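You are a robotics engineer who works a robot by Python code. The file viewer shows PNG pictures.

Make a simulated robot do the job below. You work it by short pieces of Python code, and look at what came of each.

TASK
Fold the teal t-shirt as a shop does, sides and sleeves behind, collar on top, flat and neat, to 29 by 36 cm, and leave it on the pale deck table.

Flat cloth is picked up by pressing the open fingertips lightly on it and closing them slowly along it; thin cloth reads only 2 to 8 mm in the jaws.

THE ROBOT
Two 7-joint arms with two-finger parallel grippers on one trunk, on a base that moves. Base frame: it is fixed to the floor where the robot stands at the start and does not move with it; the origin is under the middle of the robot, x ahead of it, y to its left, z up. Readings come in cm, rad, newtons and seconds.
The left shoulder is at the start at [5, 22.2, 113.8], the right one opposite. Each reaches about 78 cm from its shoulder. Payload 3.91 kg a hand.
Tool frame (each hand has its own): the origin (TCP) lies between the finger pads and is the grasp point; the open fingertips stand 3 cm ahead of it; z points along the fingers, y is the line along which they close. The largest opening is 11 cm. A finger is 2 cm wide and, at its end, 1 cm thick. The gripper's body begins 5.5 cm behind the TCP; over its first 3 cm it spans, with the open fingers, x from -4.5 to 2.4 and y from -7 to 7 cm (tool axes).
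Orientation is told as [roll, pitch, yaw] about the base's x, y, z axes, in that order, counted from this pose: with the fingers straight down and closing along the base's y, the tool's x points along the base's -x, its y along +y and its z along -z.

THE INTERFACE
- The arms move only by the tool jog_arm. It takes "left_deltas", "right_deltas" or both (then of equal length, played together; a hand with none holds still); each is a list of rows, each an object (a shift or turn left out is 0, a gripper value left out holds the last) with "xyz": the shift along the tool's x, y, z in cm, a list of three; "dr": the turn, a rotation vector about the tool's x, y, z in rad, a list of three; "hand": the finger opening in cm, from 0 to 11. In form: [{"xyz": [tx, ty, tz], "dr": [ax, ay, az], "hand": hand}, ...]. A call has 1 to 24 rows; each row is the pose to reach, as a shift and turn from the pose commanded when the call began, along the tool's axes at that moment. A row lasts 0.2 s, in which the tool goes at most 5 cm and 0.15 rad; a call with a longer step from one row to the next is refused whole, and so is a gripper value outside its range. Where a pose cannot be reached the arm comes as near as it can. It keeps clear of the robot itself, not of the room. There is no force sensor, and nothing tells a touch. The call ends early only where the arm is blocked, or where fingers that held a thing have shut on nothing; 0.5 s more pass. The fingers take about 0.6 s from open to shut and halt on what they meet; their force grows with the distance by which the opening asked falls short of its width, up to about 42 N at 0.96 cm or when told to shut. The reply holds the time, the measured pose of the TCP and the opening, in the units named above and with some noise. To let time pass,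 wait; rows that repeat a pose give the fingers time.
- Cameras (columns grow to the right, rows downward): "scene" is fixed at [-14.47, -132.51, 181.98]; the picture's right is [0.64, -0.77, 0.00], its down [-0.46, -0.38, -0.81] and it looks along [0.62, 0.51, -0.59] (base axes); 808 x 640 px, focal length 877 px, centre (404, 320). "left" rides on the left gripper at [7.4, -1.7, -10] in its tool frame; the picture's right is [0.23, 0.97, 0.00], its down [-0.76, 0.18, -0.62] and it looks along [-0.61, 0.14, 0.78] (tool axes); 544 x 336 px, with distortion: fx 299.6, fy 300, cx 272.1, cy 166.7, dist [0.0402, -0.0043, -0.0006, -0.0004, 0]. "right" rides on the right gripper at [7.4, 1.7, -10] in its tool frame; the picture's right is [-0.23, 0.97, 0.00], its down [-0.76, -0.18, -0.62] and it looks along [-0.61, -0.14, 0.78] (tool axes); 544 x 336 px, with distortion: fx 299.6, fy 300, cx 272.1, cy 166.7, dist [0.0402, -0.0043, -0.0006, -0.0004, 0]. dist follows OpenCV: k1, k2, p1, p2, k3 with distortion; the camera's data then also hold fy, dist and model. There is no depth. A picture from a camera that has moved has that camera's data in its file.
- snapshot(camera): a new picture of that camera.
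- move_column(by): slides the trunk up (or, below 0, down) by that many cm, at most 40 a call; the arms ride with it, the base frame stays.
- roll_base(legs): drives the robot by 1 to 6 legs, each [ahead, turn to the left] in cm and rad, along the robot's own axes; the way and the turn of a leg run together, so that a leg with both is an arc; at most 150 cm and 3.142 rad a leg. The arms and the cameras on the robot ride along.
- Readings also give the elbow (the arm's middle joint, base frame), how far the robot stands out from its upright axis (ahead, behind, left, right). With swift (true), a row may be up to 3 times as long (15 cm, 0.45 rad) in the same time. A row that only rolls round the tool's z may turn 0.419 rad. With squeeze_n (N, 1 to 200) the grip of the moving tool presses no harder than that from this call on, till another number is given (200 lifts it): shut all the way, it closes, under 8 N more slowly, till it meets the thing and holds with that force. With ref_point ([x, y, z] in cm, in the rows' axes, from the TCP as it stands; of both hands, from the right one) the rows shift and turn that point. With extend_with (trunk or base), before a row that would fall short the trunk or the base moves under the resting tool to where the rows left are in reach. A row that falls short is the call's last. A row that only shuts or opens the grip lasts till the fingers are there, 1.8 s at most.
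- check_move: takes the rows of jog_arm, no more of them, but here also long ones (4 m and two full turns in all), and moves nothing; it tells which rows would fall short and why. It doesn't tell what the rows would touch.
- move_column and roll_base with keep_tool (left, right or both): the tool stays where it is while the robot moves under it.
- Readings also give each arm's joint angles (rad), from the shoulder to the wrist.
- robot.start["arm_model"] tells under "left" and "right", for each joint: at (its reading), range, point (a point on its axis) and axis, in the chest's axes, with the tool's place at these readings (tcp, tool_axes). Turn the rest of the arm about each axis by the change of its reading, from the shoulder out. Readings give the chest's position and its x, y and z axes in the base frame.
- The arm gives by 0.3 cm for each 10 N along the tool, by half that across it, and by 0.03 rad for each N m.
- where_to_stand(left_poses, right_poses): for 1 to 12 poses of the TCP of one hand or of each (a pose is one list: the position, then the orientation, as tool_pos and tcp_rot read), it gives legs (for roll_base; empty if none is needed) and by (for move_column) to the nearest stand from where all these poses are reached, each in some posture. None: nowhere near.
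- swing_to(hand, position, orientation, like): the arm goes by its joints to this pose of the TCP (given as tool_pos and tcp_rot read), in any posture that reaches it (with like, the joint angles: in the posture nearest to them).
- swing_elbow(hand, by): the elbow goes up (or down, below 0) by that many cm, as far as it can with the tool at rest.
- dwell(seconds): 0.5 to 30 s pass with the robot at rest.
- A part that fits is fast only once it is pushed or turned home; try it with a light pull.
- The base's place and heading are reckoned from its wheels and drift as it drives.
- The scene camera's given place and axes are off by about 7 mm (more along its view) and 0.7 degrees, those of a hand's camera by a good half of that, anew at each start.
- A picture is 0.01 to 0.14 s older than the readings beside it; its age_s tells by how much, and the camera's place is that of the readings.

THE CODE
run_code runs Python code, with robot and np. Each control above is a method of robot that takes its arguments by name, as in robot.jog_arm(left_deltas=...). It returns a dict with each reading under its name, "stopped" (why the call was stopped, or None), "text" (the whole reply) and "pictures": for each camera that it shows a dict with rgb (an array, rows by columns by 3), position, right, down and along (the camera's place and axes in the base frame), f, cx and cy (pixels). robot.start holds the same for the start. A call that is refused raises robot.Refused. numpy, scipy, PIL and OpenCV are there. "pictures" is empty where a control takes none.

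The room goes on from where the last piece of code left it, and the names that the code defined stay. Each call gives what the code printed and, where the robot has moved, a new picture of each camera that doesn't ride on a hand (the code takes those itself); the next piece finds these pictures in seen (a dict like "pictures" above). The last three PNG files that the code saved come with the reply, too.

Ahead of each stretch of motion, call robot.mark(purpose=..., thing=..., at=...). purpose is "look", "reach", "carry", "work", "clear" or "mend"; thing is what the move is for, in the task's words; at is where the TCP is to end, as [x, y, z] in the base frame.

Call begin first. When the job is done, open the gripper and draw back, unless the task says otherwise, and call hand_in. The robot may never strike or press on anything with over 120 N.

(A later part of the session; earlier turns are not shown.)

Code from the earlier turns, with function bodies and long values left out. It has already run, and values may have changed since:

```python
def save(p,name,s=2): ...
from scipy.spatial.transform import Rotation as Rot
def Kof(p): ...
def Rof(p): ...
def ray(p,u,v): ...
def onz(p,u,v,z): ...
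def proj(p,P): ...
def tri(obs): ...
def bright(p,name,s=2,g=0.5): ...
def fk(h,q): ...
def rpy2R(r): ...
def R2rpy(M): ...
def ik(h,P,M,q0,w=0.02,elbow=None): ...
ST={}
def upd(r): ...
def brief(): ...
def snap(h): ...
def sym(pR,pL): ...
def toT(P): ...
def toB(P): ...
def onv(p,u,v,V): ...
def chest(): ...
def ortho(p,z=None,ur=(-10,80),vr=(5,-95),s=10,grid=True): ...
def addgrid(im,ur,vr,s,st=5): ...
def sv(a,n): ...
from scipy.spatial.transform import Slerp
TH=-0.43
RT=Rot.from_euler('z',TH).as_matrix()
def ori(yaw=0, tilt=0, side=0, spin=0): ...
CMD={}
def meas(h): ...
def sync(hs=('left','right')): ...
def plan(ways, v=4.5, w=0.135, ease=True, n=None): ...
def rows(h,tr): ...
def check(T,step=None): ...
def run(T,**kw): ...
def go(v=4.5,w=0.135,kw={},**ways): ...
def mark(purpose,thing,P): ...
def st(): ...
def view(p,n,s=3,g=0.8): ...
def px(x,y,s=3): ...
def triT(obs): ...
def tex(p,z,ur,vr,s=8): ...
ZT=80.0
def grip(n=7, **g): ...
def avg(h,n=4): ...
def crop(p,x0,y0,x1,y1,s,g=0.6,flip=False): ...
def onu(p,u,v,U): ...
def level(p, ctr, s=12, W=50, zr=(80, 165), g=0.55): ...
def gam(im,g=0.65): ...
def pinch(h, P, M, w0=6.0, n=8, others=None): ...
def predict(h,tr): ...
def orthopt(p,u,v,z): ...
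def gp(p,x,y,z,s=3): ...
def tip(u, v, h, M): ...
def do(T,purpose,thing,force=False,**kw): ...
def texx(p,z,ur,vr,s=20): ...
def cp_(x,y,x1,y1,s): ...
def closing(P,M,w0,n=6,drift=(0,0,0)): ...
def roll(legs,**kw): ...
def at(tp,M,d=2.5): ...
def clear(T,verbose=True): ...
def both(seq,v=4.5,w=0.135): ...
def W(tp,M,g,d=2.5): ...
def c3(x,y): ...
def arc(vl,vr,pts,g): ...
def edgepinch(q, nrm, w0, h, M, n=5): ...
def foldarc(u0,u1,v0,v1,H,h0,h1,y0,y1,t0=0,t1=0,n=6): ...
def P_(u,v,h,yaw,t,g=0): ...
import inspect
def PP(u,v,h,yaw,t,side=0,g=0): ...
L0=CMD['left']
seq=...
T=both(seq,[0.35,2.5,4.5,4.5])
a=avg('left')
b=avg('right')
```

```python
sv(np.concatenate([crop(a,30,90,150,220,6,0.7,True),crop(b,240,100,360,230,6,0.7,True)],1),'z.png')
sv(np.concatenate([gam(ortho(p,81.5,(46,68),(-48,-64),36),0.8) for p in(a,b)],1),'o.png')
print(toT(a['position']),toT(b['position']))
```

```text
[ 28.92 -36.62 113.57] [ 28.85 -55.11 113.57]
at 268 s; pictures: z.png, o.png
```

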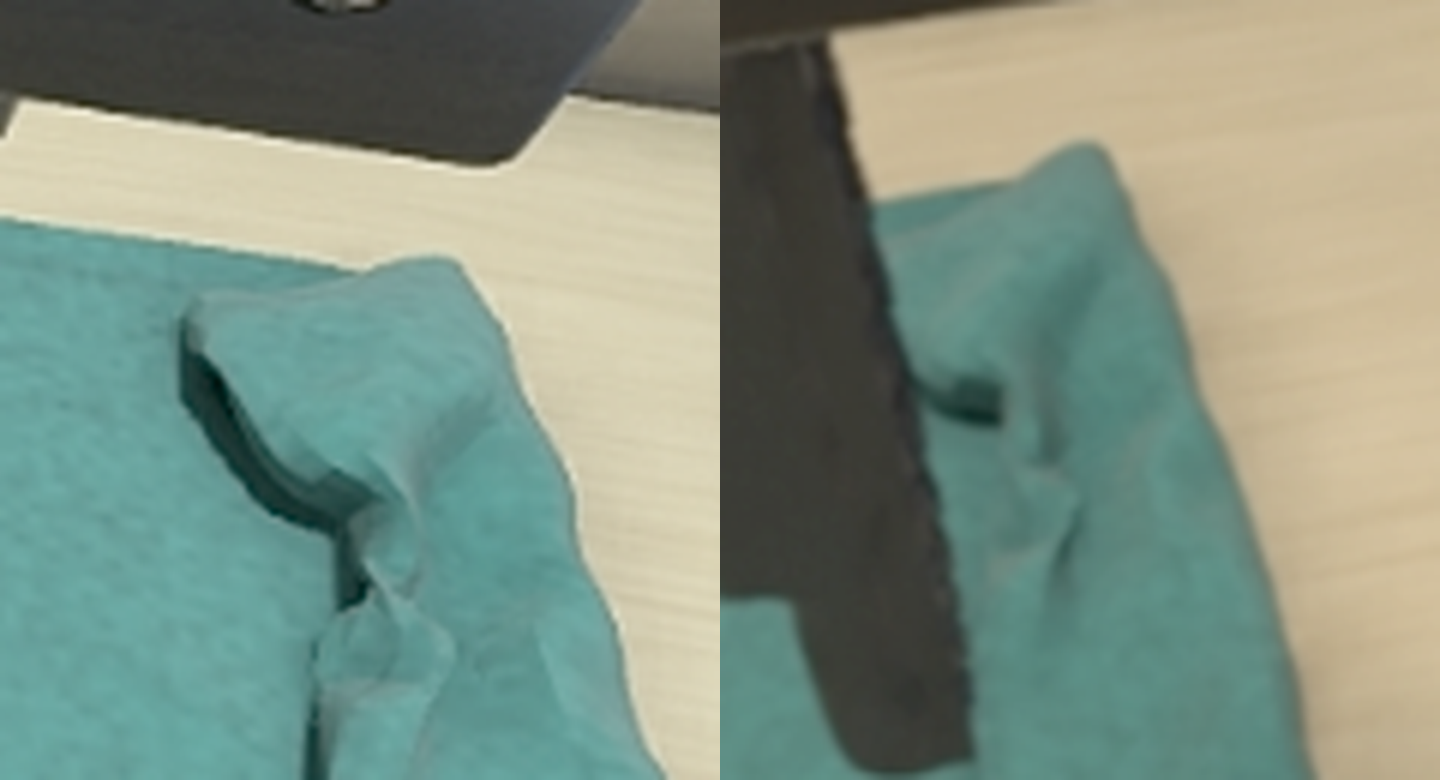

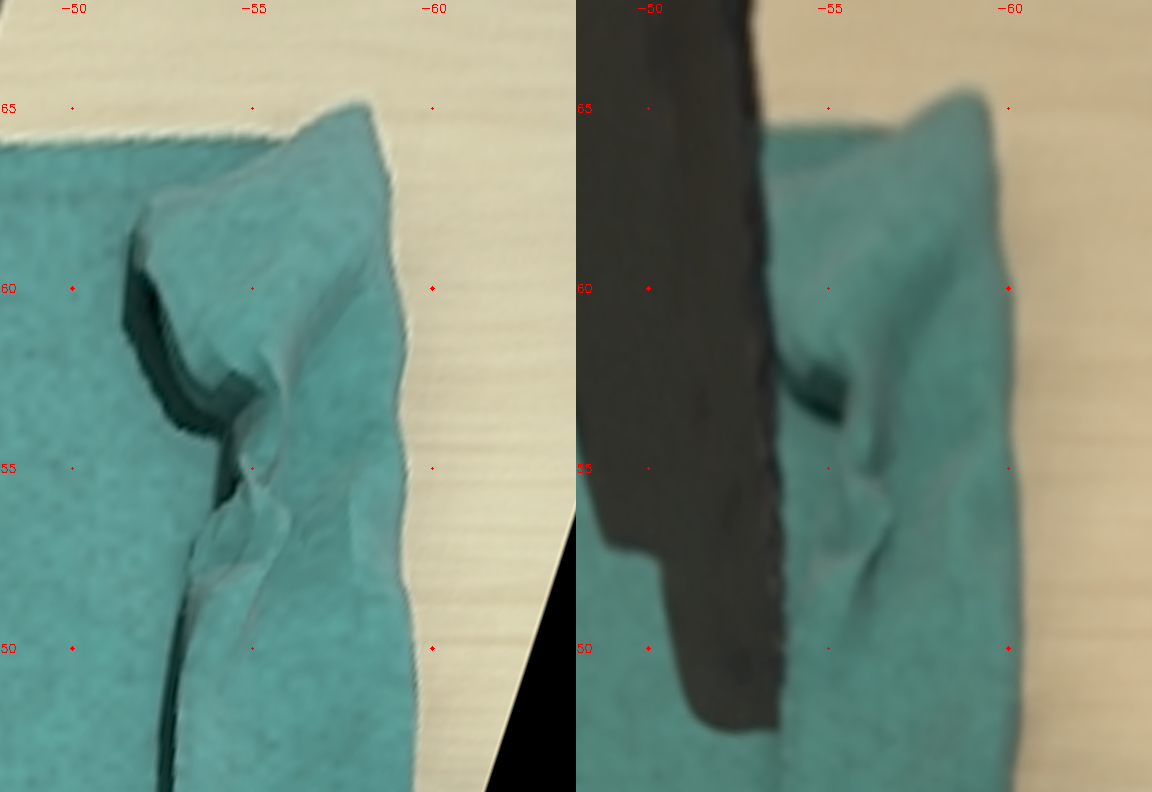

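```python
print(robot.start['arm_model']['left']['range'],robot.start['arm_model']['right']['range'])
def elc(h,e):
    if h=='left': d=(1-e[1] if e[0]>-5 else min(10-e[1],np.hypot(e[0]+5,min(e[1]-1,0))))-6.5
    else: d=min(np.hypot(max(e[1]+86.5,0),max(e[2]-104.5,0)),e[1]+114)-6.5
    return min(d,e[2]-86.5)
def sim(h,way,n=8):
    # way: list of (base_u, chest_z, P, M)
    cp,cR=chest(); c0=toT(cp); q=np.array(ST[h+'_joint angles']); prev=(c0[0],c0[2],CMD[h][0],CMD[h][1])
    for w in way:
        sl=Slerp([0,1],Rot.from_matrix([prev[3],w[3]])); dm=99; em=0
        for t in np.linspace(0,1,n+1)[1:]:
            bu=prev[0]+(w[0]-prev[0])*t; cz=prev[1]+(w[1]-prev[1])*t; P=prev[2]+(w[2]-prev[2])*t; M=sl(t).as_matrix()
            c=toB(np.array([bu,c0[1]+(bu-c0[0])*0.036,cz]))
            q,e,el=ik(h,cR.T@(toB(P)-c),cR.T@RT@M,q,w=0.3); E=toT(c+cR@el); dm=min(dm,elc(h,E)); em=max(em,np.max(e))
        print(h,w[0],w[1],w[2],'clr %.1f err %.2f'%(dm,em),E,q); prev=w
for h,vv,y in(('left',-34.5,-1.57),('right',-58,1.57)):
    M=ori(y,0); P0=CMD[h][0]
    way=[(-15.6,114.3,P0+[0,0,6],CMD[h][1]),(-38,114.3,P0+[-22.4,-0.8,6],CMD[h][1]),(-38,114.3,tip(1,vv,8,M),M),(-38,114.3,tip(1,vv,0,M),M),(-38,114.3,tip(-6,vv,32,M),M),(-38,114.3,tip(8,vv,34,M),M),(-38,114.3,tip(20,vv,22,M),M),(-16,114.3,tip(20,vv,22,M),M),(-16,114.3,tip(42,vv,2,M),M)]
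    sim(h,way)
```

```text
[[-1.15192, 2.96706], [-0.40143, 2.56563], [-2.56563, 2.56563], [0.03491, 2.51327], [-2.86234, 2.86234], [-2.00713, 2.00713], [-3.00197, 3.00197]] [[-1.15192, 2.96706], [-0.40143, 2.56563], [-2.56563, 2.56563], [0.03491, 2.51327], [-2.86234, 2.86234], [-2.00713, 2.00713], [-3.00197, 3.00197]]
left -15.6 114.3 [ 36.85 -35.   110.04] clr 10.1 err 0.00 [ 15.42 -15.59 122.92] [ 1.88  0.37 -1.58  1.21  1.77 -1.73  0.82]
left -38 114.3 [ 14.45 -35.8  110.04] clr 10.2 err 0.00 [ -6.98 -16.39 122.92] [ 1.88  0.37 -1.58  1.21  1.77 -1.73  0.82]
left -38 114.3 [  1.  -34.5  91. ] clr 4.0 err 0.00 [-10.09  -8.13 113.89] [ 1.57  0.69 -1.71  1.96  1.51 -1.44 -0.33]
left -38 114.3 [  1.  -34.5  83. ] clr 4.0 err 0.00 [ -9.82  -8.99 110.1 ] [ 1.42  0.65 -1.81  1.88  1.35 -1.3  -0.33]
left -38 114.3 [ -6.  -34.5 115. ] clr 3.6 err 0.00 [-12.97  -7.89 125.23] [ 2.03  0.7  -1.38  2.    2.11 -1.84 -0.19]
left -38 114.3 [  8.  -34.5 117. ] clr 5.5 err 0.00 [ -9.13 -13.76 125.52] [ 1.98  0.47 -1.46  1.38  1.89 -1.92 -0.62]
left -38 114.3 [ 20.  -34.5 105. ] clr 9.1 err 0.00 [ -4.99 -20.68 119.77] [ 1.76  0.22 -1.59  0.82  1.69 -1.71 -1.  ]
left -16 114.3 [ 20.  -34.5 105. ] clr 1.8 err 0.00 [ 11.02  -7.28 120.54] [ 1.83  0.69 -1.52  2.02  1.84 -1.67 -0.25]
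left -16 114.3 [ 42.  -34.5  85. ] clr 2.4 err 0.00 [ 17.33 -20.69 109.87] [ 1.43  0.19 -1.7   0.8   1.58 -1.36 -0.99]
right -15.6 114.3 [ 36.85 -57.   110.04] clr 11.8 err 0.00 [ 16.36 -78.04 126.  ] [ 2.01  0.37 -1.79  1.26  1.94 -1.62  0.88]
right -38 114.3 [ 14.45 -57.8  110.04] clr 16.3 err 0.00 [ -6.03 -78.84 126.  ] [ 2.01  0.37 -1.79  1.26  1.94 -1.62  0.88]
right -38 114.3 [  1. -58.  91.] clr 6.6 err 0.00 [ -6.22 -84.92 117.52] [ 1.72  0.6  -1.89  1.97  1.6  -1.31 -0.19]
right -38 114.3 [  1. -58.  83.] clr 2.8 err 0.00 [ -5.43 -83.74 113.38] [ 1.57  0.55 -1.99  1.89  1.43 -1.17 -0.17]
right -38 114.3 [ -6. -58. 115.] clr 4.7 err 0.00 [-11.   -85.93 128.67] [ 2.17  0.63 -1.53  1.99  2.18 -1.72 -0.12]
right -38 114.3 [  8. -58. 117.] clr 17.3 err 0.00 [ -7.73 -80.84 127.95] [ 2.09  0.44 -1.61  1.4   2.01 -1.82 -0.54]
right -38 114.3 [ 20. -58. 105.] clr 14.1 err 0.00 [ -3.5  -74.56 121.32] [ 1.82  0.23 -1.73  0.89  1.83 -1.65 -0.89]
right -16 114.3 [ 20. -58. 105.] clr 12.2 err 0.00 [ 13.   -86.01 123.81] [ 1.98  0.67 -1.68  2.05  1.92 -1.55 -0.18]
right -16 114.3 [ 42. -58.  85.] clr 6.5 err 0.00 [ 19.17 -74.03 111.47] [ 1.49  0.24 -1.84  0.89  1.69 -1.3  -0.89]
at 268 s; pictures: none, as the robot has not moved
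```

```python
print(toT(np.zeros(3)),TH); print({k:v for k,v in ST.items() if k not in('pictures','text')})
sv(robot.start['pictures']['scene']['rgb'],'s0.png')
```

```text
[-57.03 -24.32   0.  ] -0.43
{'stopped': None, 'time_s': 268.0, 'left_tool_pos': [80.81, -48.67, 104.06], 'left_tcp_rot': [-0.002, -0.051, -0.429], 'left_width': 4.99, 'left_joint angles': [1.88, 0.379, -1.578, 1.22, 1.77, -1.733, 0.824], 'left_elbow': [69.5, -22.1, 116.9], 'right_tool_pos': [71.61, -68.78, 104.0], 'right_tcp_rot': [0.0, -0.049, -0.433], 'right_width': 4.88, 'right_joint angles': [2.011, 0.375, -1.792, 1.26, 1.936, -1.616, 0.89], 'right_elbow': [44.3, -79.4, 120.0], 'trunk travel left (down, up)': [-32.5, 15.7], 'robot x, y, heading': [28.04, -38.82, -0.394], 'stands out': [57.0, 29.0, 38.0, 38.0], 'chest position': [27.82, -38.63, 108.33], 'chest axes': [[0.9228, -0.3853, 0.0], [0.3853, 0.9228, -0.0001], [0.0, 0.0001, 1.0]], 'arm_model': {'left': {'at': [2.4377, -0.0089, -2.07328, 1.36328, -0.6072, 1.41459, -2.08584], 'range': [[-1.15192, 2.96706], [-0.40143, 2.56563], [-2.56563, 2.56563], [0.03491, 2.51327], [-2.86234, 2.86234], [-2.00713, 2.00713], [-3.00197, 3.00197]], 'point': [[5.0, 15.78, 0.0], [5.0, 22.22, 0.0], [10.78, 22.14, 6.81], [24.98, 20.21, 22.05], [30.59, 12.63, 22.26], [40.14, -4.2, 19.25], [40.15, -4.21, 13.75]], 'axis': [[0.0, -1.0, 0.0], [-0.7624, 0.0, 0.6472], [-0.6471, 0.0089, -0.7623], [0.6709, 0.4816, -0.5639], [-0.4877, 0.8594, 0.1538], [0.8697, 0.4936, -0.0002], [-0.0007, 0.0016, 1.0]], 'slides': [False, False, False, False, False, False, False], 'tcp': [40.16, -4.23, 0.25], 'tool_axes': [[-1.0, -0.0011, -0.0007], [-0.0011, 1.0, -0.0016], [0.0007, -0.0016, -1.0]]}, 'right': {'at': [0.42953, 2.11534, -0.14382, 1.96245, 2.15478, -1.6708, 0.2618], 'range': [[-1.15192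, 2.96706], [-0.40143, 2.56563], [-2.56563, 2.56563], [0.03491, 2.51327], [-2.86234, 2.86234], [-2.00713, 2.00713], [-3.00197, 3.00197]], 'point': [[5.0, -15.78, 0.0], [5.0, -22.22, 0.0], [3.07, -29.86, 4.2], [0.48, -47.83, 14.62], [9.67, -47.09, 16.62], [28.49, -42.04, 18.54], [28.48, -42.05, 13.04]], 'axis': [[0.0, -1.0, 0.0], [-0.9091, 0.0, -0.4165], [-0.2157, -0.8554, 0.471], [-0.2222, 0.5127, 0.8293], [0.9612, 0.2578, 0.0982], [0.2589, -0.9659, 0.0016], [-0.0012, -0.002, -1.0]], 'slides': [False, False, False, False, False, False, False], 'tcp': [28.47, -42.08, -0.46], 'tool_axes': [[-1.0, 0.0, 0.0012], [0.0, 1.0, -0.002], [-0.0012, -0.002, -1.0]]}}, "left joints allow a turn about the tool's z of": [3.84, -2.269], "right joints allow a turn about the tool's z of": [2.443, -3.84], 'right hand out of reach, approached as far as the arm can': 'row 4 (row 4: the arm is stretched; short by 1.0 cm and 0.0 rad)'}
at 268 s; pictures: s0.png
```

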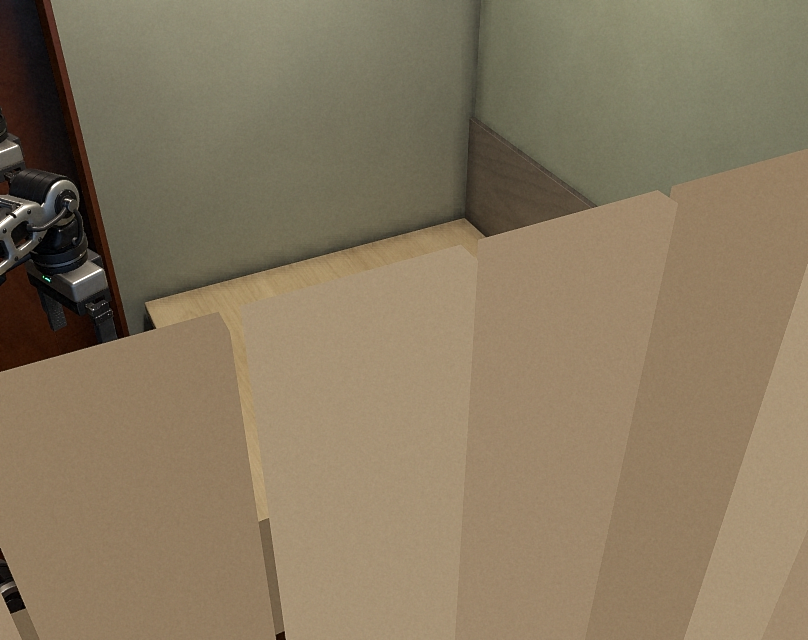

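```python
mark('reach','shoulders of the teal t-shirt',np.array([13,-58,111.]))
upd(robot.move_column(by=7)); sync()
r=roll([[-24,0]])
a=avg('left');b=avg('right')
sv(np.concatenate([gam(ortho(p,81.0,(2,54),(-22,-70),14),0.7) for p in(a,b)],1),'o.png')
sv(np.concatenate([crop(p,0,0,544,236,2,0.7,True) for p in(a,b)],0),'f.png')
```

```text
left [ 13.05 -35.73 111.04] d [0. 0. 0.] z [ 0.05  0.   -1.  ] w 4.99 el [ -8.26 -16.25 124.  ] q [ 1.88  0.38 -1.58  1.22  1.77 -1.73  0.83]
right [ 13.08 -57.82 110.99] d [0. 0. 0.] z [ 0.05 -0.   -1.  ] w 4.88 el [ -7.37 -78.89 127.3 ] q [ 2.02  0.37 -1.81  1.26  1.95 -1.61  0.89]
chest [-39.31 -48.67 115.45] 0.035 t 271.5
at 271 s; pictures: scene, o.png, f.png
```

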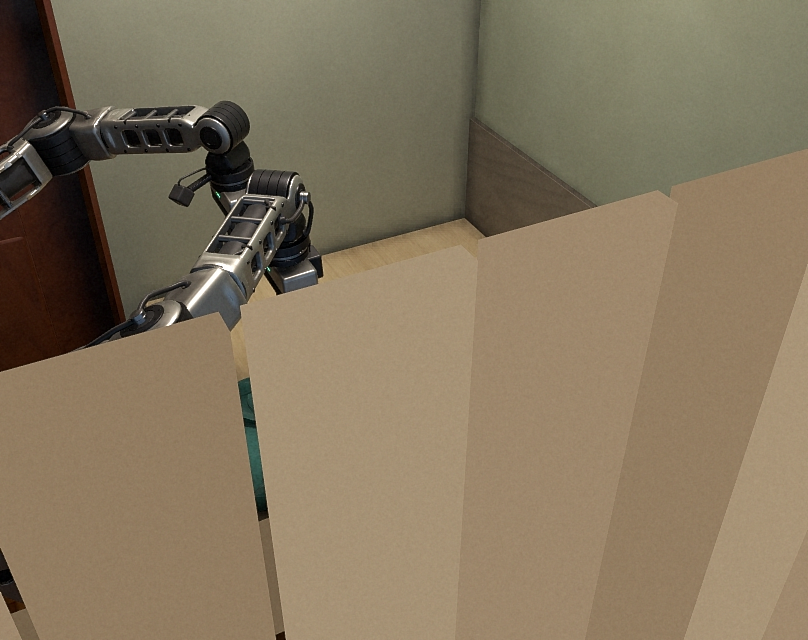

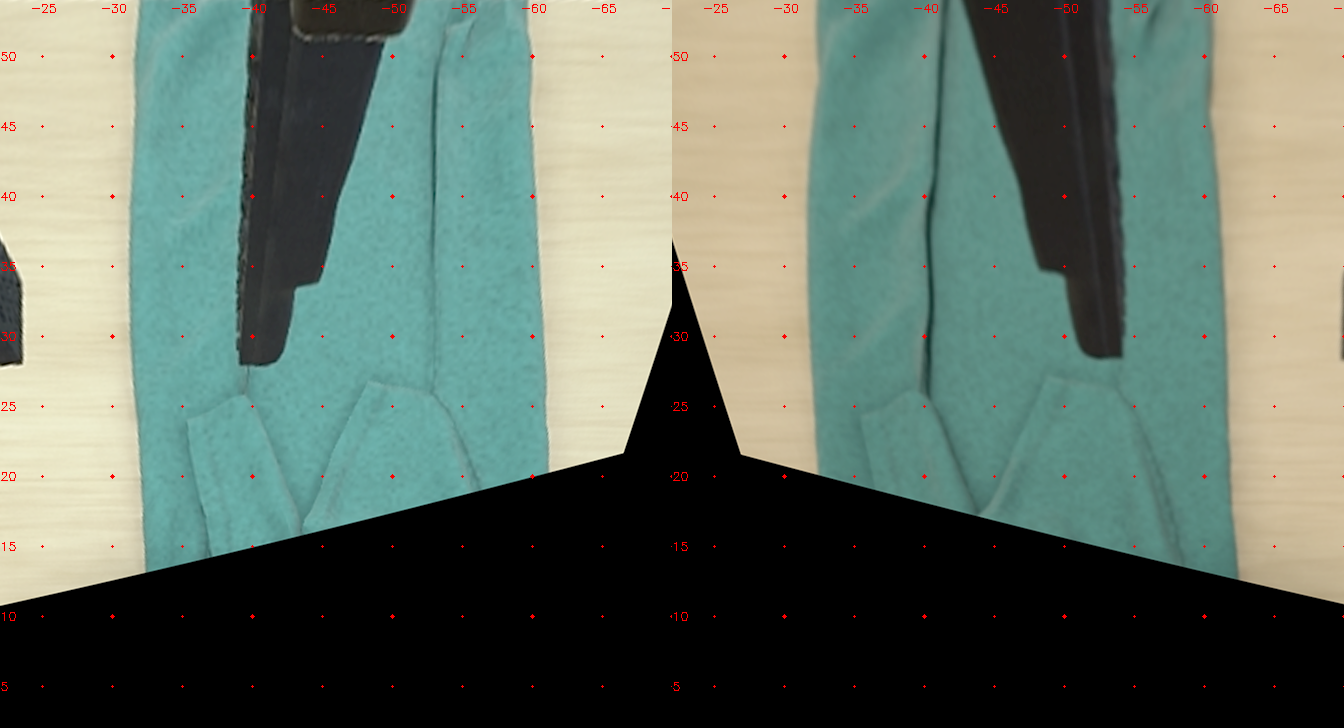

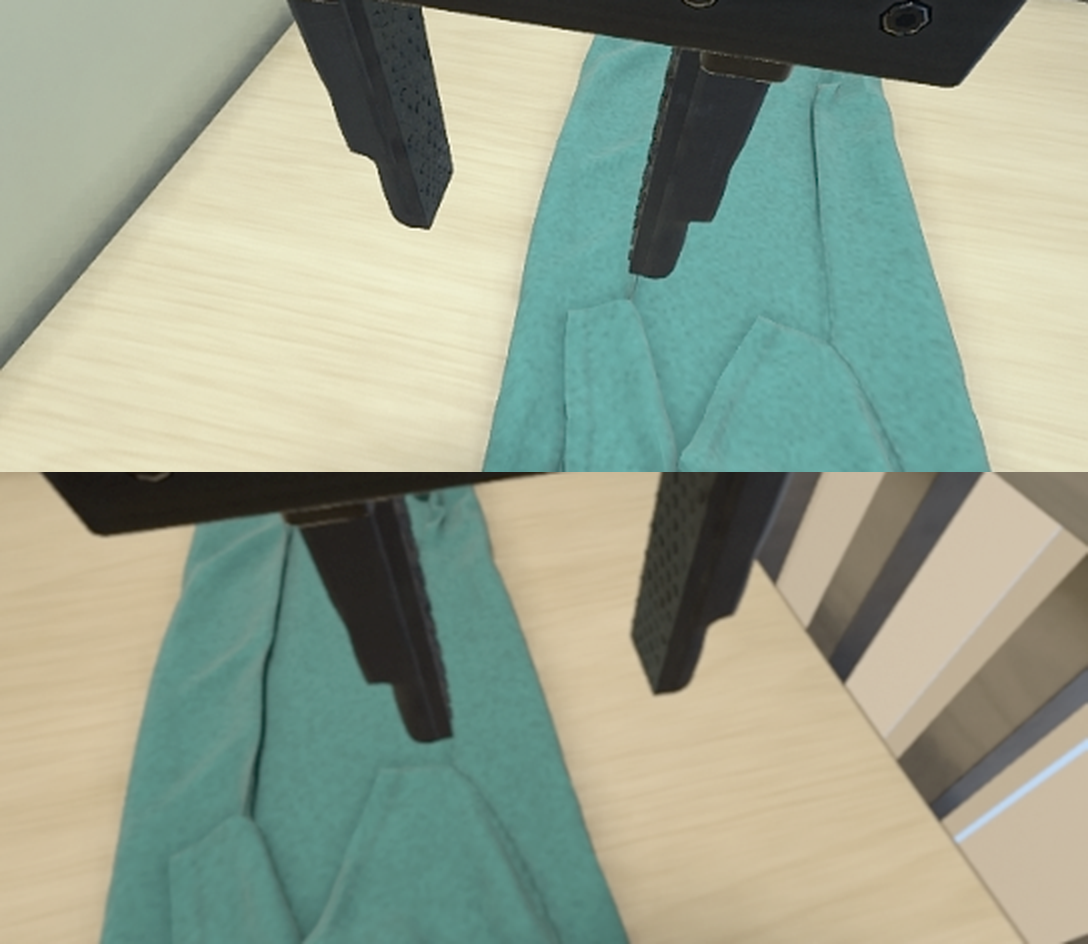

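```python
seq=[(PP(2.5,-30.5,15,-1.57,0,0,8),PP(2.5,-63,15,1.57,0,0,8))]
T=both(seq)
r=do(T,'reach','shoulders of the teal t-shirt')
a=avg('left');b=avg('right')
sv(np.concatenate([gam(ortho(p,81.0,(-10,26),(-24,-70),22),0.7) for p in(a,b)],0),'o.png')
sv(np.concatenate([crop(p,0,0,544,236,2,0.7,True) for p in(a,b)],0),'f.png')
```

```text
left elbow clearance 4.3 at row 13 [-13.1   -6.21 117.1 ] end [-13.1   -6.21 117.1 ] [ 1.65  0.77 -1.61  1.88  1.63 -1.56 -0.5 ]
right elbow clearance 9.7 at row 13 [-10.28 -88.63 120.72] end [-10.28 -88.63 120.72] [ 1.82  0.74 -1.82  1.92  1.72 -1.43 -0.39]
left [  2.64 -30.47  98.03] d [0.14 0.03 0.03] z [-0.  0. -1.] w 7.88 el [-13.03  -6.34 117.  ] q [ 1.65  0.77 -1.61  1.87  1.63 -1.57 -0.51]
right [  2.56 -63.06  98.02] d [ 0.06 -0.06  0.02] z [ 0.  0. -1.] w 7.87 el [-10.34 -88.72 120.7 ] q [ 1.82  0.74 -1.82  1.92  1.72 -1.43 -0.4 ]
chest [-39.33 -48.68 115.37] 0.035 t 275.3
at 275 s; pictures: scene, o.png, f.png
```

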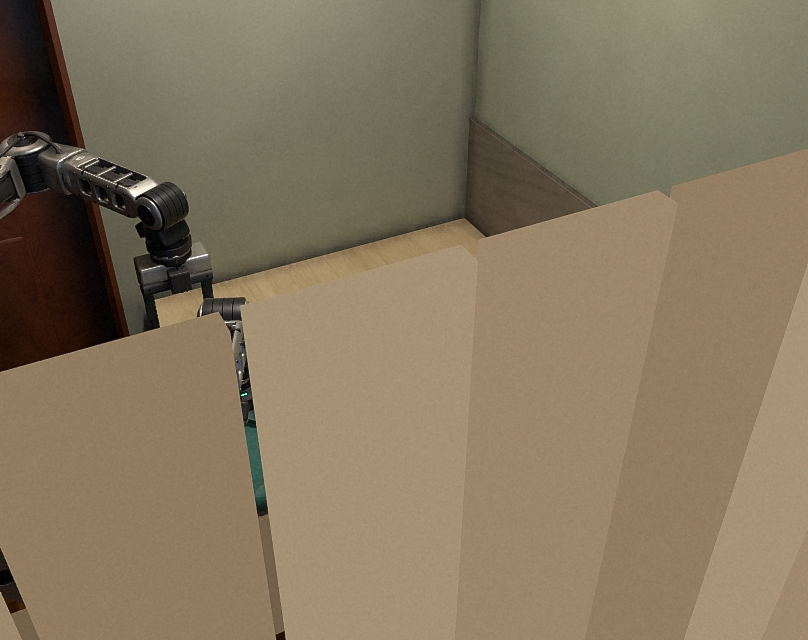

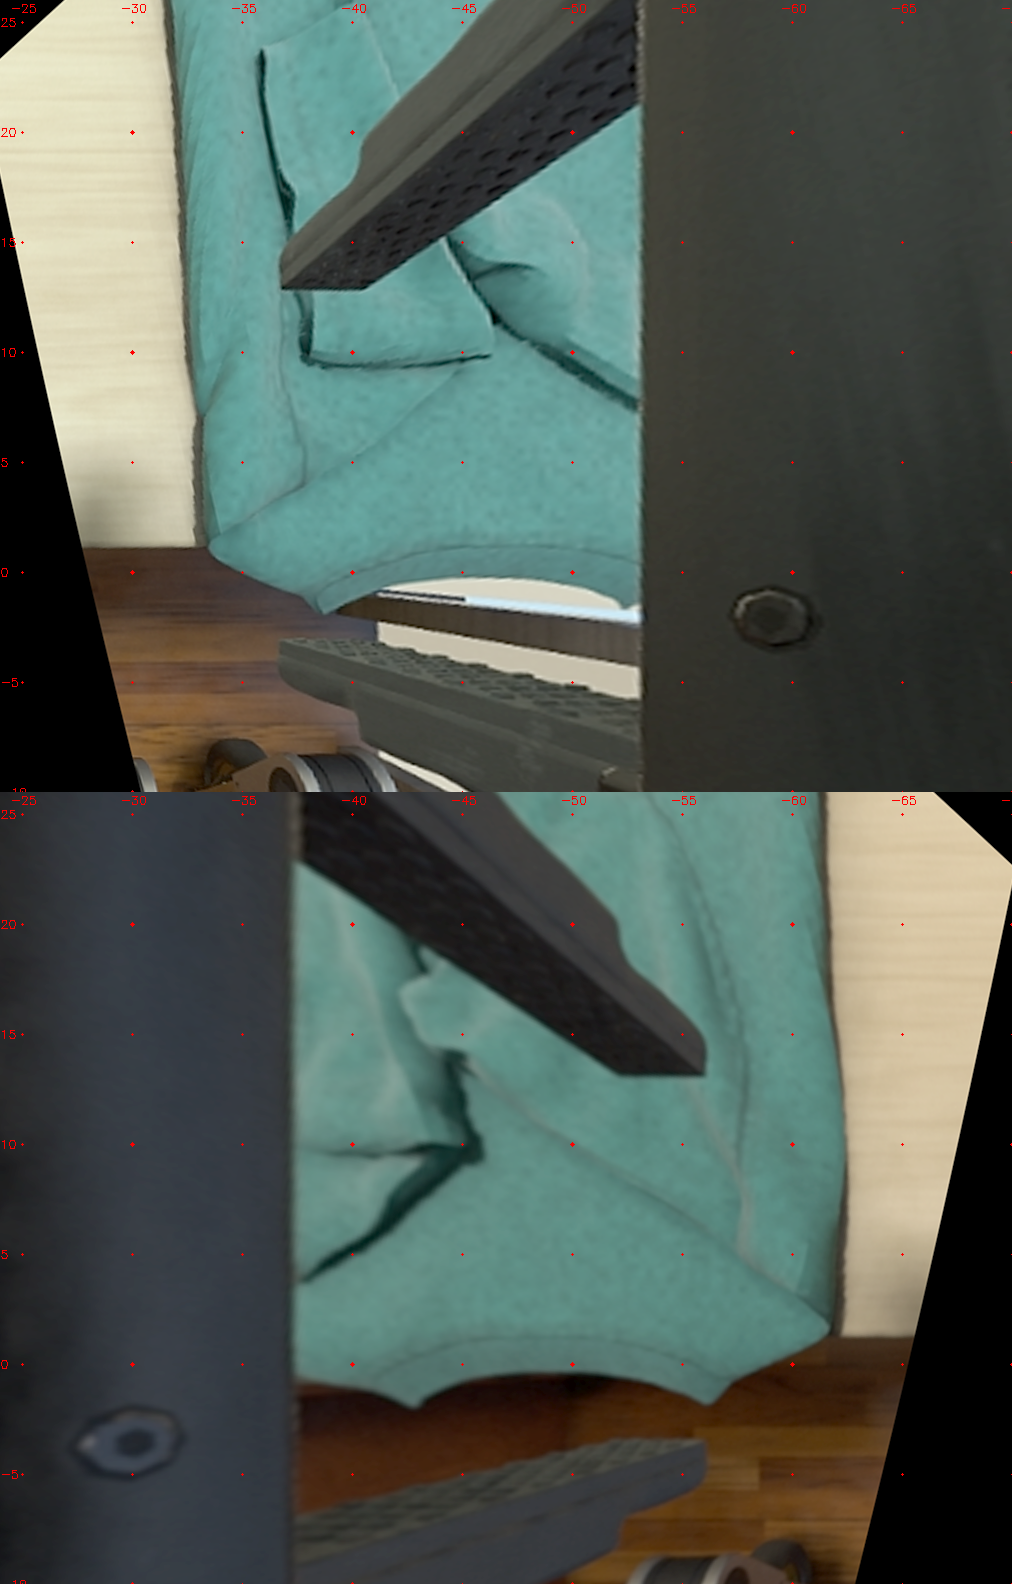

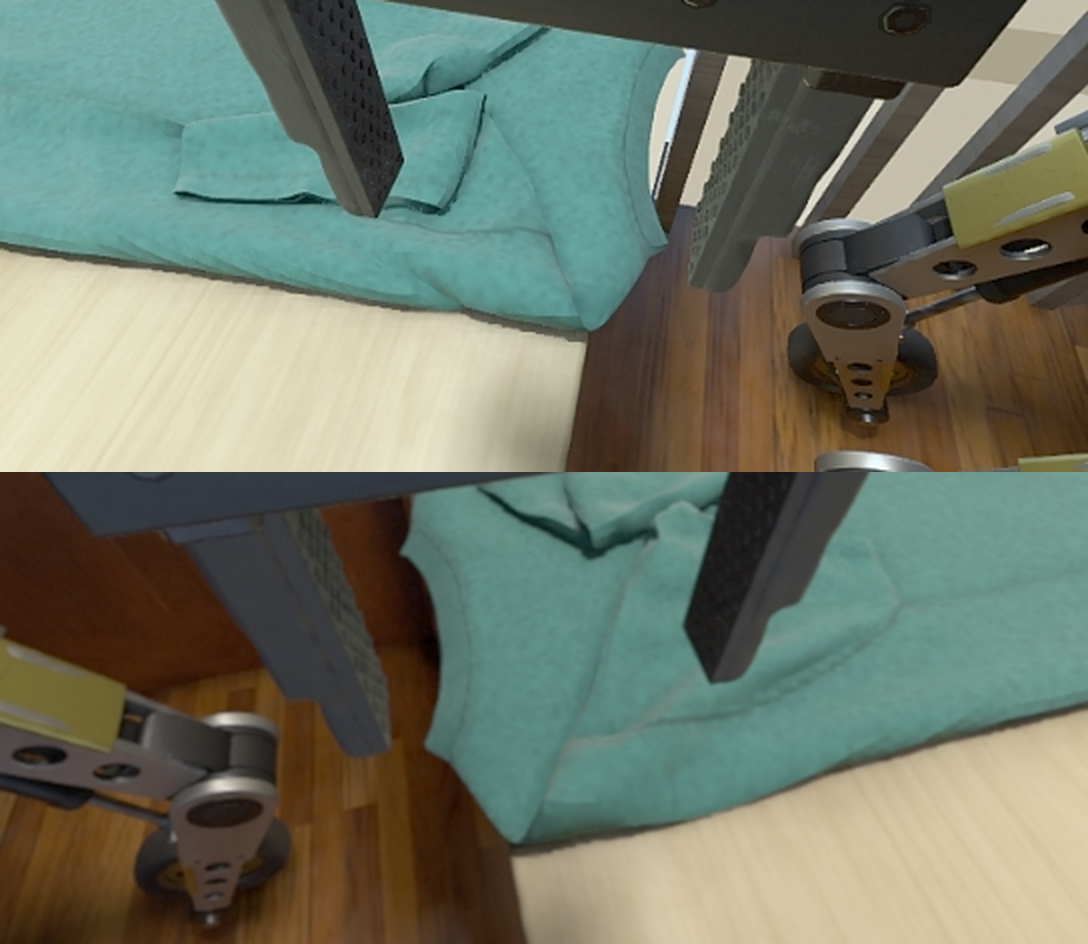

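```python
def MU(h,th,yaw=0):
    return Rot.from_euler('z',yaw).as_matrix()@Rot.from_euler('y',-th).as_matrix()@ori(-np.pi/2 if h=='left' else np.pi/2,0)
def FP(h,u,v,z,th,g,back=0):
    # pose from the inner corner of the far fingertip
    M=MU(h,th); ec=np.array([np.cos(th),0,np.sin(th)])
    return (np.array([u,v,ZT+z])-ec*max(g,0.4)/2-(3+back)*M[:,2],M,g)
vl,vr=-35.4,-59.8; ul,ur=4.3,4.7
seq=[(FP('left',ul,vl+0.5,0.4,0.42,5.8,5),FP('right',ur,vr-0.3,0.4,0.42,6.0,5)),
     (FP('left',ul,vl,0.4,0.45,5.3),FP('right',ur,vr,0.4,0.42,5.6))]
T=both(seq,[4.0,2.0])
print(check(T)); clear(T); print(T['left'][-1][1][:,2],T['left'][-1][0],T['right'][-1][0])
```

```text
every row is in reach
left elbow clearance 4.3 at row 1 [-13.3   -5.95 114.84] end [-12.44  -8.37 107.99] [ 1.29  0.68 -1.86  2.08  0.66 -1.27  0.03]
right elbow clearance 0.9 at row 7 [ -8.07 -85.81 111.83] end [ -8.07 -85.81 111.83] [ 1.47  0.62 -2.06  2.08  0.75 -1.2   0.2 ]
[ 0.43  0.   -0.9 ] [  0.61 -35.4   81.95] [  0.92 -59.8   82.  ]
at 275 s; pictures: scene
```

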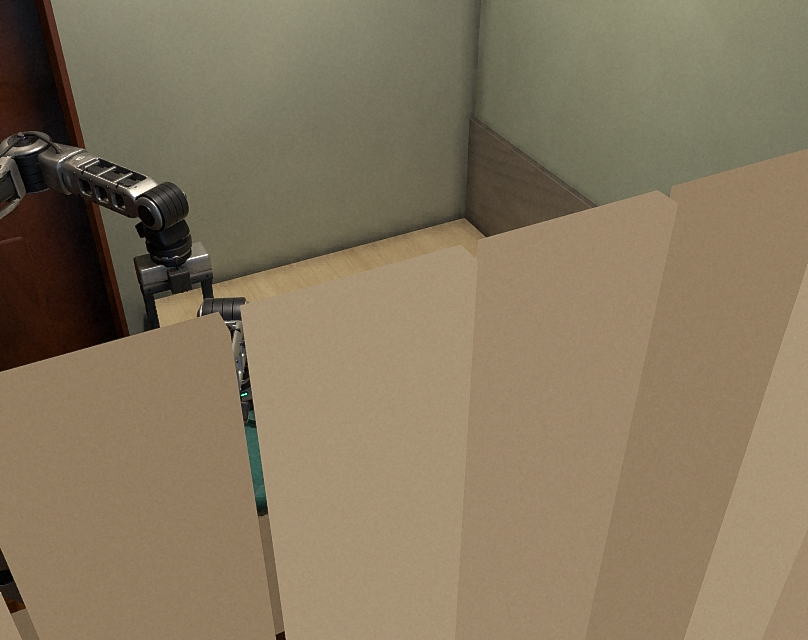

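```python
mark('reach','shoulders of the teal t-shirt',seq[-1][1][0])
upd(robot.move_column(by=4.5,keep_tool='both')); sync()
CMD['left'][2]=CMD['right'][2]=8
T=both(seq,[4.0,2.0])
r=do(T,'reach','shoulders of the teal t-shirt')
a=avg('left');b=avg('right')
sv(np.concatenate([crop(p,60,0,484,220,3,0.65,True) for p in(a,b)],0),'f.png')
```

```text
left elbow clearance 4.3 at row 0 [-13.07  -6.24 118.66] end [-12.81  -9.13 109.86] [ 1.19  0.65 -1.89  1.98  0.56 -1.2   0.04]
right elbow clearance 2.4 at row 7 [ -8.21 -85.04 113.29] end [ -8.21 -85.04 113.29] [ 1.36  0.59 -2.08  1.99  0.65 -1.15  0.22]
left [  0.58 -35.48  82.04] d [-0.03 -0.08  0.09] z [ 0.44 -0.   -0.9 ] w 5.36 el [-12.58  -9.22 110.3 ] q [ 1.2   0.64 -1.91  1.97  0.56 -1.19  0.07]
right [  0.87 -59.83  82.  ] d [-0.05 -0.03  0.  ] z [ 0.41 -0.01 -0.91] w 5.78 el [ -7.83 -84.6  114.  ] q [ 1.38  0.58 -2.11  1.98  0.65 -1.13  0.25]
chest [-39.35 -48.68 119.97] 0.035 t 278.7
at 279 s; pictures: scene, f.png
```

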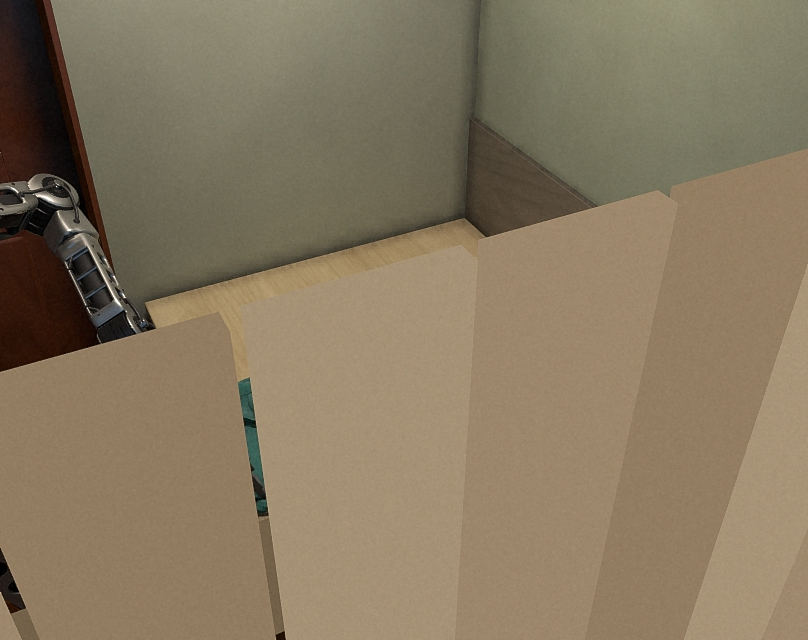

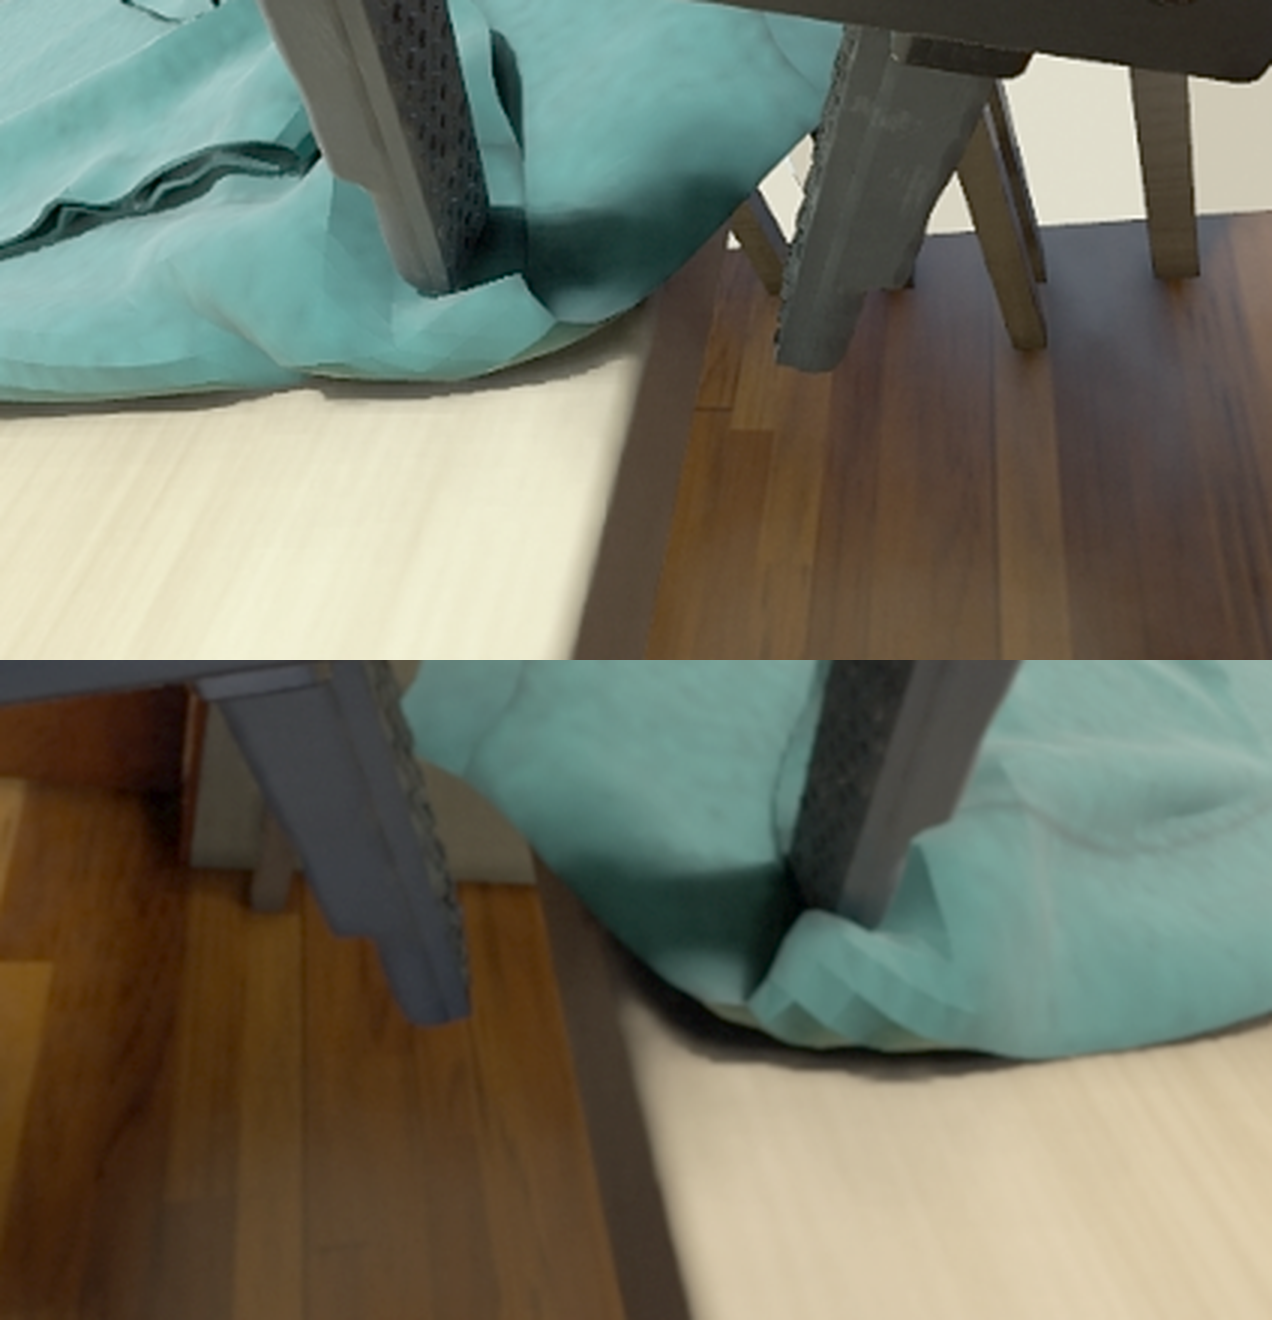

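```python
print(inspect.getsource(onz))
def cp_(x,y,x0=60,x1=484,y1=220,s=3): return (x1-x/s-0.5,y1-y/s-0.5)
for x,y in[(578,655),(620,470),(648,340)]:
    print('L edge',onz(a,cp_(x,y),80.0))
for x,y in[(690,1315-660),(650,1150-660),(622,1010-660)]:
    print('R edge',onz(b,cp_(x,y),80.0))
for z in(80.3,80.8): print(z,[onz(a,cp_(x,y),z) for x,y in[(555,322),(650,298),(750,200)]],[onz(b,cp_(x,y-660),z) for x,y in[(745,1005),(690,990),(610,930),(535,850)]])
```

```text
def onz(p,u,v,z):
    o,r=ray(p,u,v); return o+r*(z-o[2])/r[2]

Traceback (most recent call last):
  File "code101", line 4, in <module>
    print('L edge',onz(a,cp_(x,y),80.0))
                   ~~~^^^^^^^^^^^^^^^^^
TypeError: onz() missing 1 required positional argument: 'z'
at 279 s; pictures: none, as the robot has not moved
```

```python
oz=lambda p,xy,z: toT(onz(p,*xy,z))
for x,y in[(578,655),(620,470),(648,340)]:
    print('L edge',oz(a,cp_(x,y),80.0))
for x,y in[(690,1315-660),(650,1150-660),(622,1010-660)]:
    print('R edge',oz(b,cp_(x,y),80.0))
for z in(80.3,80.8): print(z,[oz(a,cp_(x,y),z) for x,y in[(555,322),(650,298),(750,200)]],[oz(b,cp_(x,y-660),z) for x,y in[(745,1005),(690,990),(610,930),(535,850)]])
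# fingertip corners as seen
print(oz(a,cp_(447,292),80.4),oz(a,cp_(778,362),78.1),oz(b,cp_(470,1015-660),78.1))
```

```text
L edge [  0.82 -30.    80.  ]
L edge [  0.87 -32.18  80.  ]
L edge [  0.95 -34.1   80.  ]
R edge [  1.   -65.16  80.  ]
R edge [  1.   -63.24  80.  ]
R edge [  1.1  -61.21  80.  ]
80.3 [array([  2.45, -34.26,  80.3 ]), array([  0.9 , -34.62,  80.3 ]), array([ -0.38, -36.3 ,  80.3 ])] [array([  3.02, -61.31,  80.3 ]), array([  2.14, -61.06,  80.3 ]), array([  1.06, -60.04,  80.3 ]), array([  0.11, -58.6 ,  80.3 ])]
80.8 [array([  2.05, -33.95,  80.8 ]), array([  0.59, -34.29,  80.8 ]), array([ -0.64, -35.88,  80.8 ])] [array([  2.63, -61.59,  80.8 ]), array([  1.79, -61.35,  80.8 ]), array([  0.77, -60.38,  80.8 ]), array([ -0.14, -59.01,  80.8 ])]
[  4.76 -34.84  80.4 ] [ -0.29 -34.8   78.1 ] [ -0.5  -60.22  78.1 ]
at 279 s; pictures: none, as the robot has not moved
```

```python
def scoop(h,u,v,g0,g1,t0):
    o=[FP(h,u,v,0.4,t0-0.01,g0+0.5),FP(h,u,v,0.4,t0-0.03,g0),FP(h,u,v,0.4,0.28,g0-0.25),FP(h,u,v,0.38,0.16,g0-0.4),FP(h,u,v,0.35,0.05,g1)]
    for k in range(1,6): o.append(FP(h,u-0.12*k,v,0.35-0.035*k,0.04,g1*(1-k/5)))
    o+=[FP(h,u-0.6,v,0.2,0.04,0),FP(h,u-0.6,v,0.25,0.04,0)]
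    return o
T=dict(left=scoop('left',ul,vl,4.25,3.75,0.45),right=scoop('right',ur,vr,4.55,4.05,0.43))
r=do(T,'reach','shoulders of the teal t-shirt')
a=avg('left');b=avg('right')
sv(np.concatenate([crop(p,60,0,484,220,3,0.65,True) for p in(a,b)],0),'f.png')
```

```text
left elbow clearance 6.2 at row 2 [-11.7   -9.8  111.68] end [-10.38 -11.61 112.15] [ 1.29  0.55 -1.78  1.65  1.25 -1.22 -0.42]
right elbow clearance 3.2 at row 0 [ -7.89 -84.67 114.06] end [ -6.96 -83.42 115.5 ] [ 1.43  0.54 -1.99  1.68  1.34 -1.09 -0.3 ]
left [  3.4  -35.48  83.51] d [ 0.02 -0.08  0.27] z [ 0.04 -0.   -1.  ] w 0.79 el [-10.12 -11.72 112.8 ] q [ 1.32  0.55 -1.81  1.65  1.27 -1.2  -0.41]
right [  3.72 -59.82  83.32] d [-0.06 -0.02  0.08] z [ 0.04 -0.   -1.  ] w 0.25 el [ -6.66 -83.07 116.3 ] q [ 1.47  0.52 -2.03  1.68  1.37 -1.06 -0.3 ]
chest [-39.4  -48.68 119.97] 0.035 t 286.4
at 286 s; pictures: scene, f.png
```

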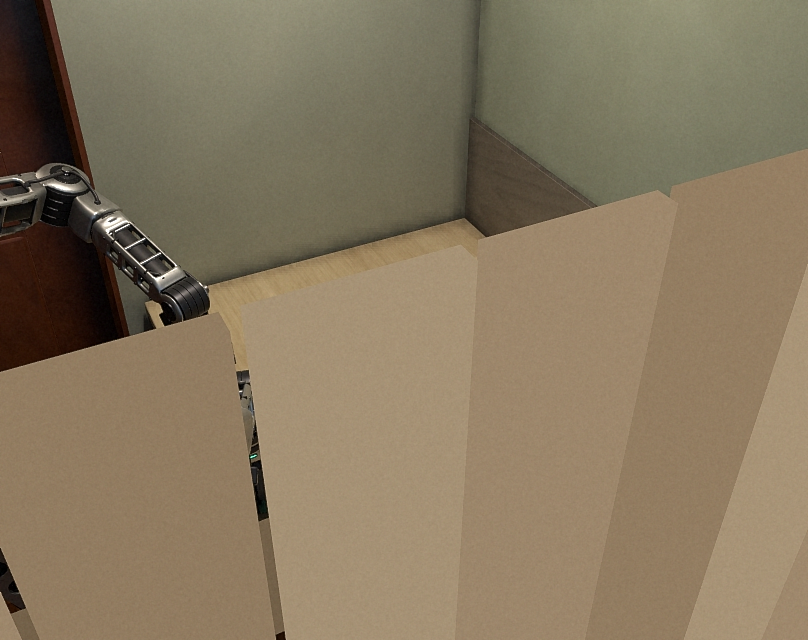

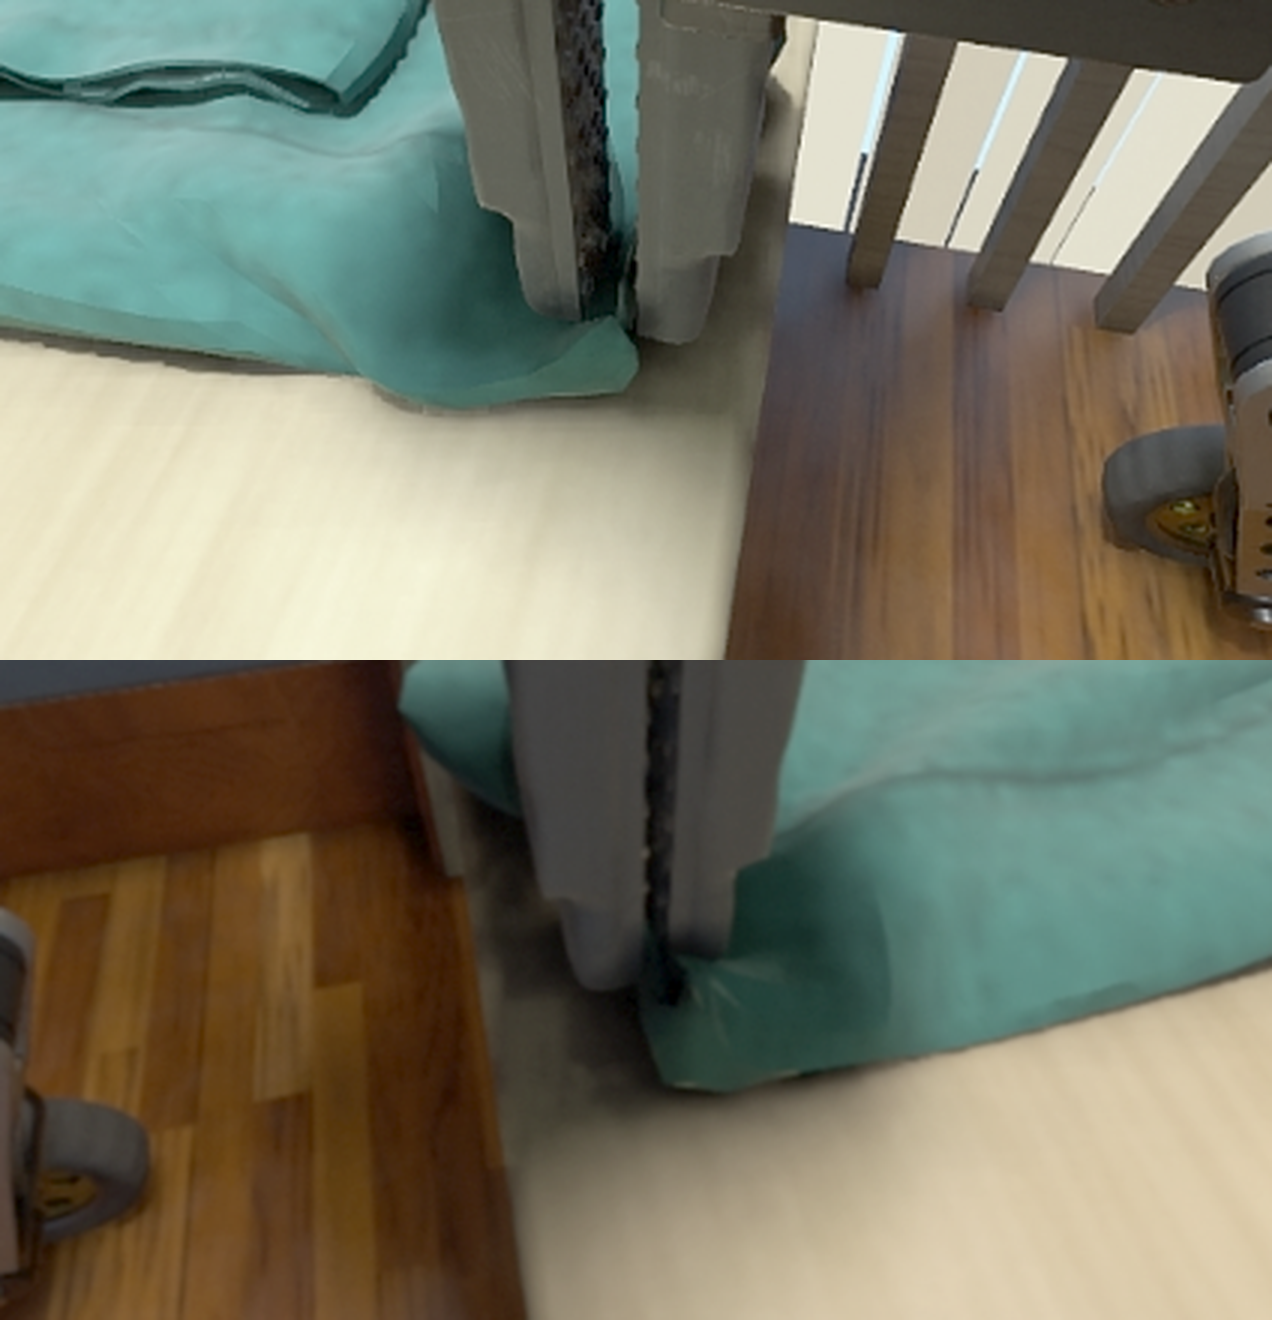

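```python
sv(np.concatenate([crop(a,220,70,340,170,6,0.5,True),crop(b,205,70,325,170,6,0.45,True)],1),'z.png')
sv(np.concatenate([crop(p,0,0,544,260,2,0.6,True) for p in(a,b)],0),'f.png')
```

```text
at 286 s; pictures: z.png, f.png
```

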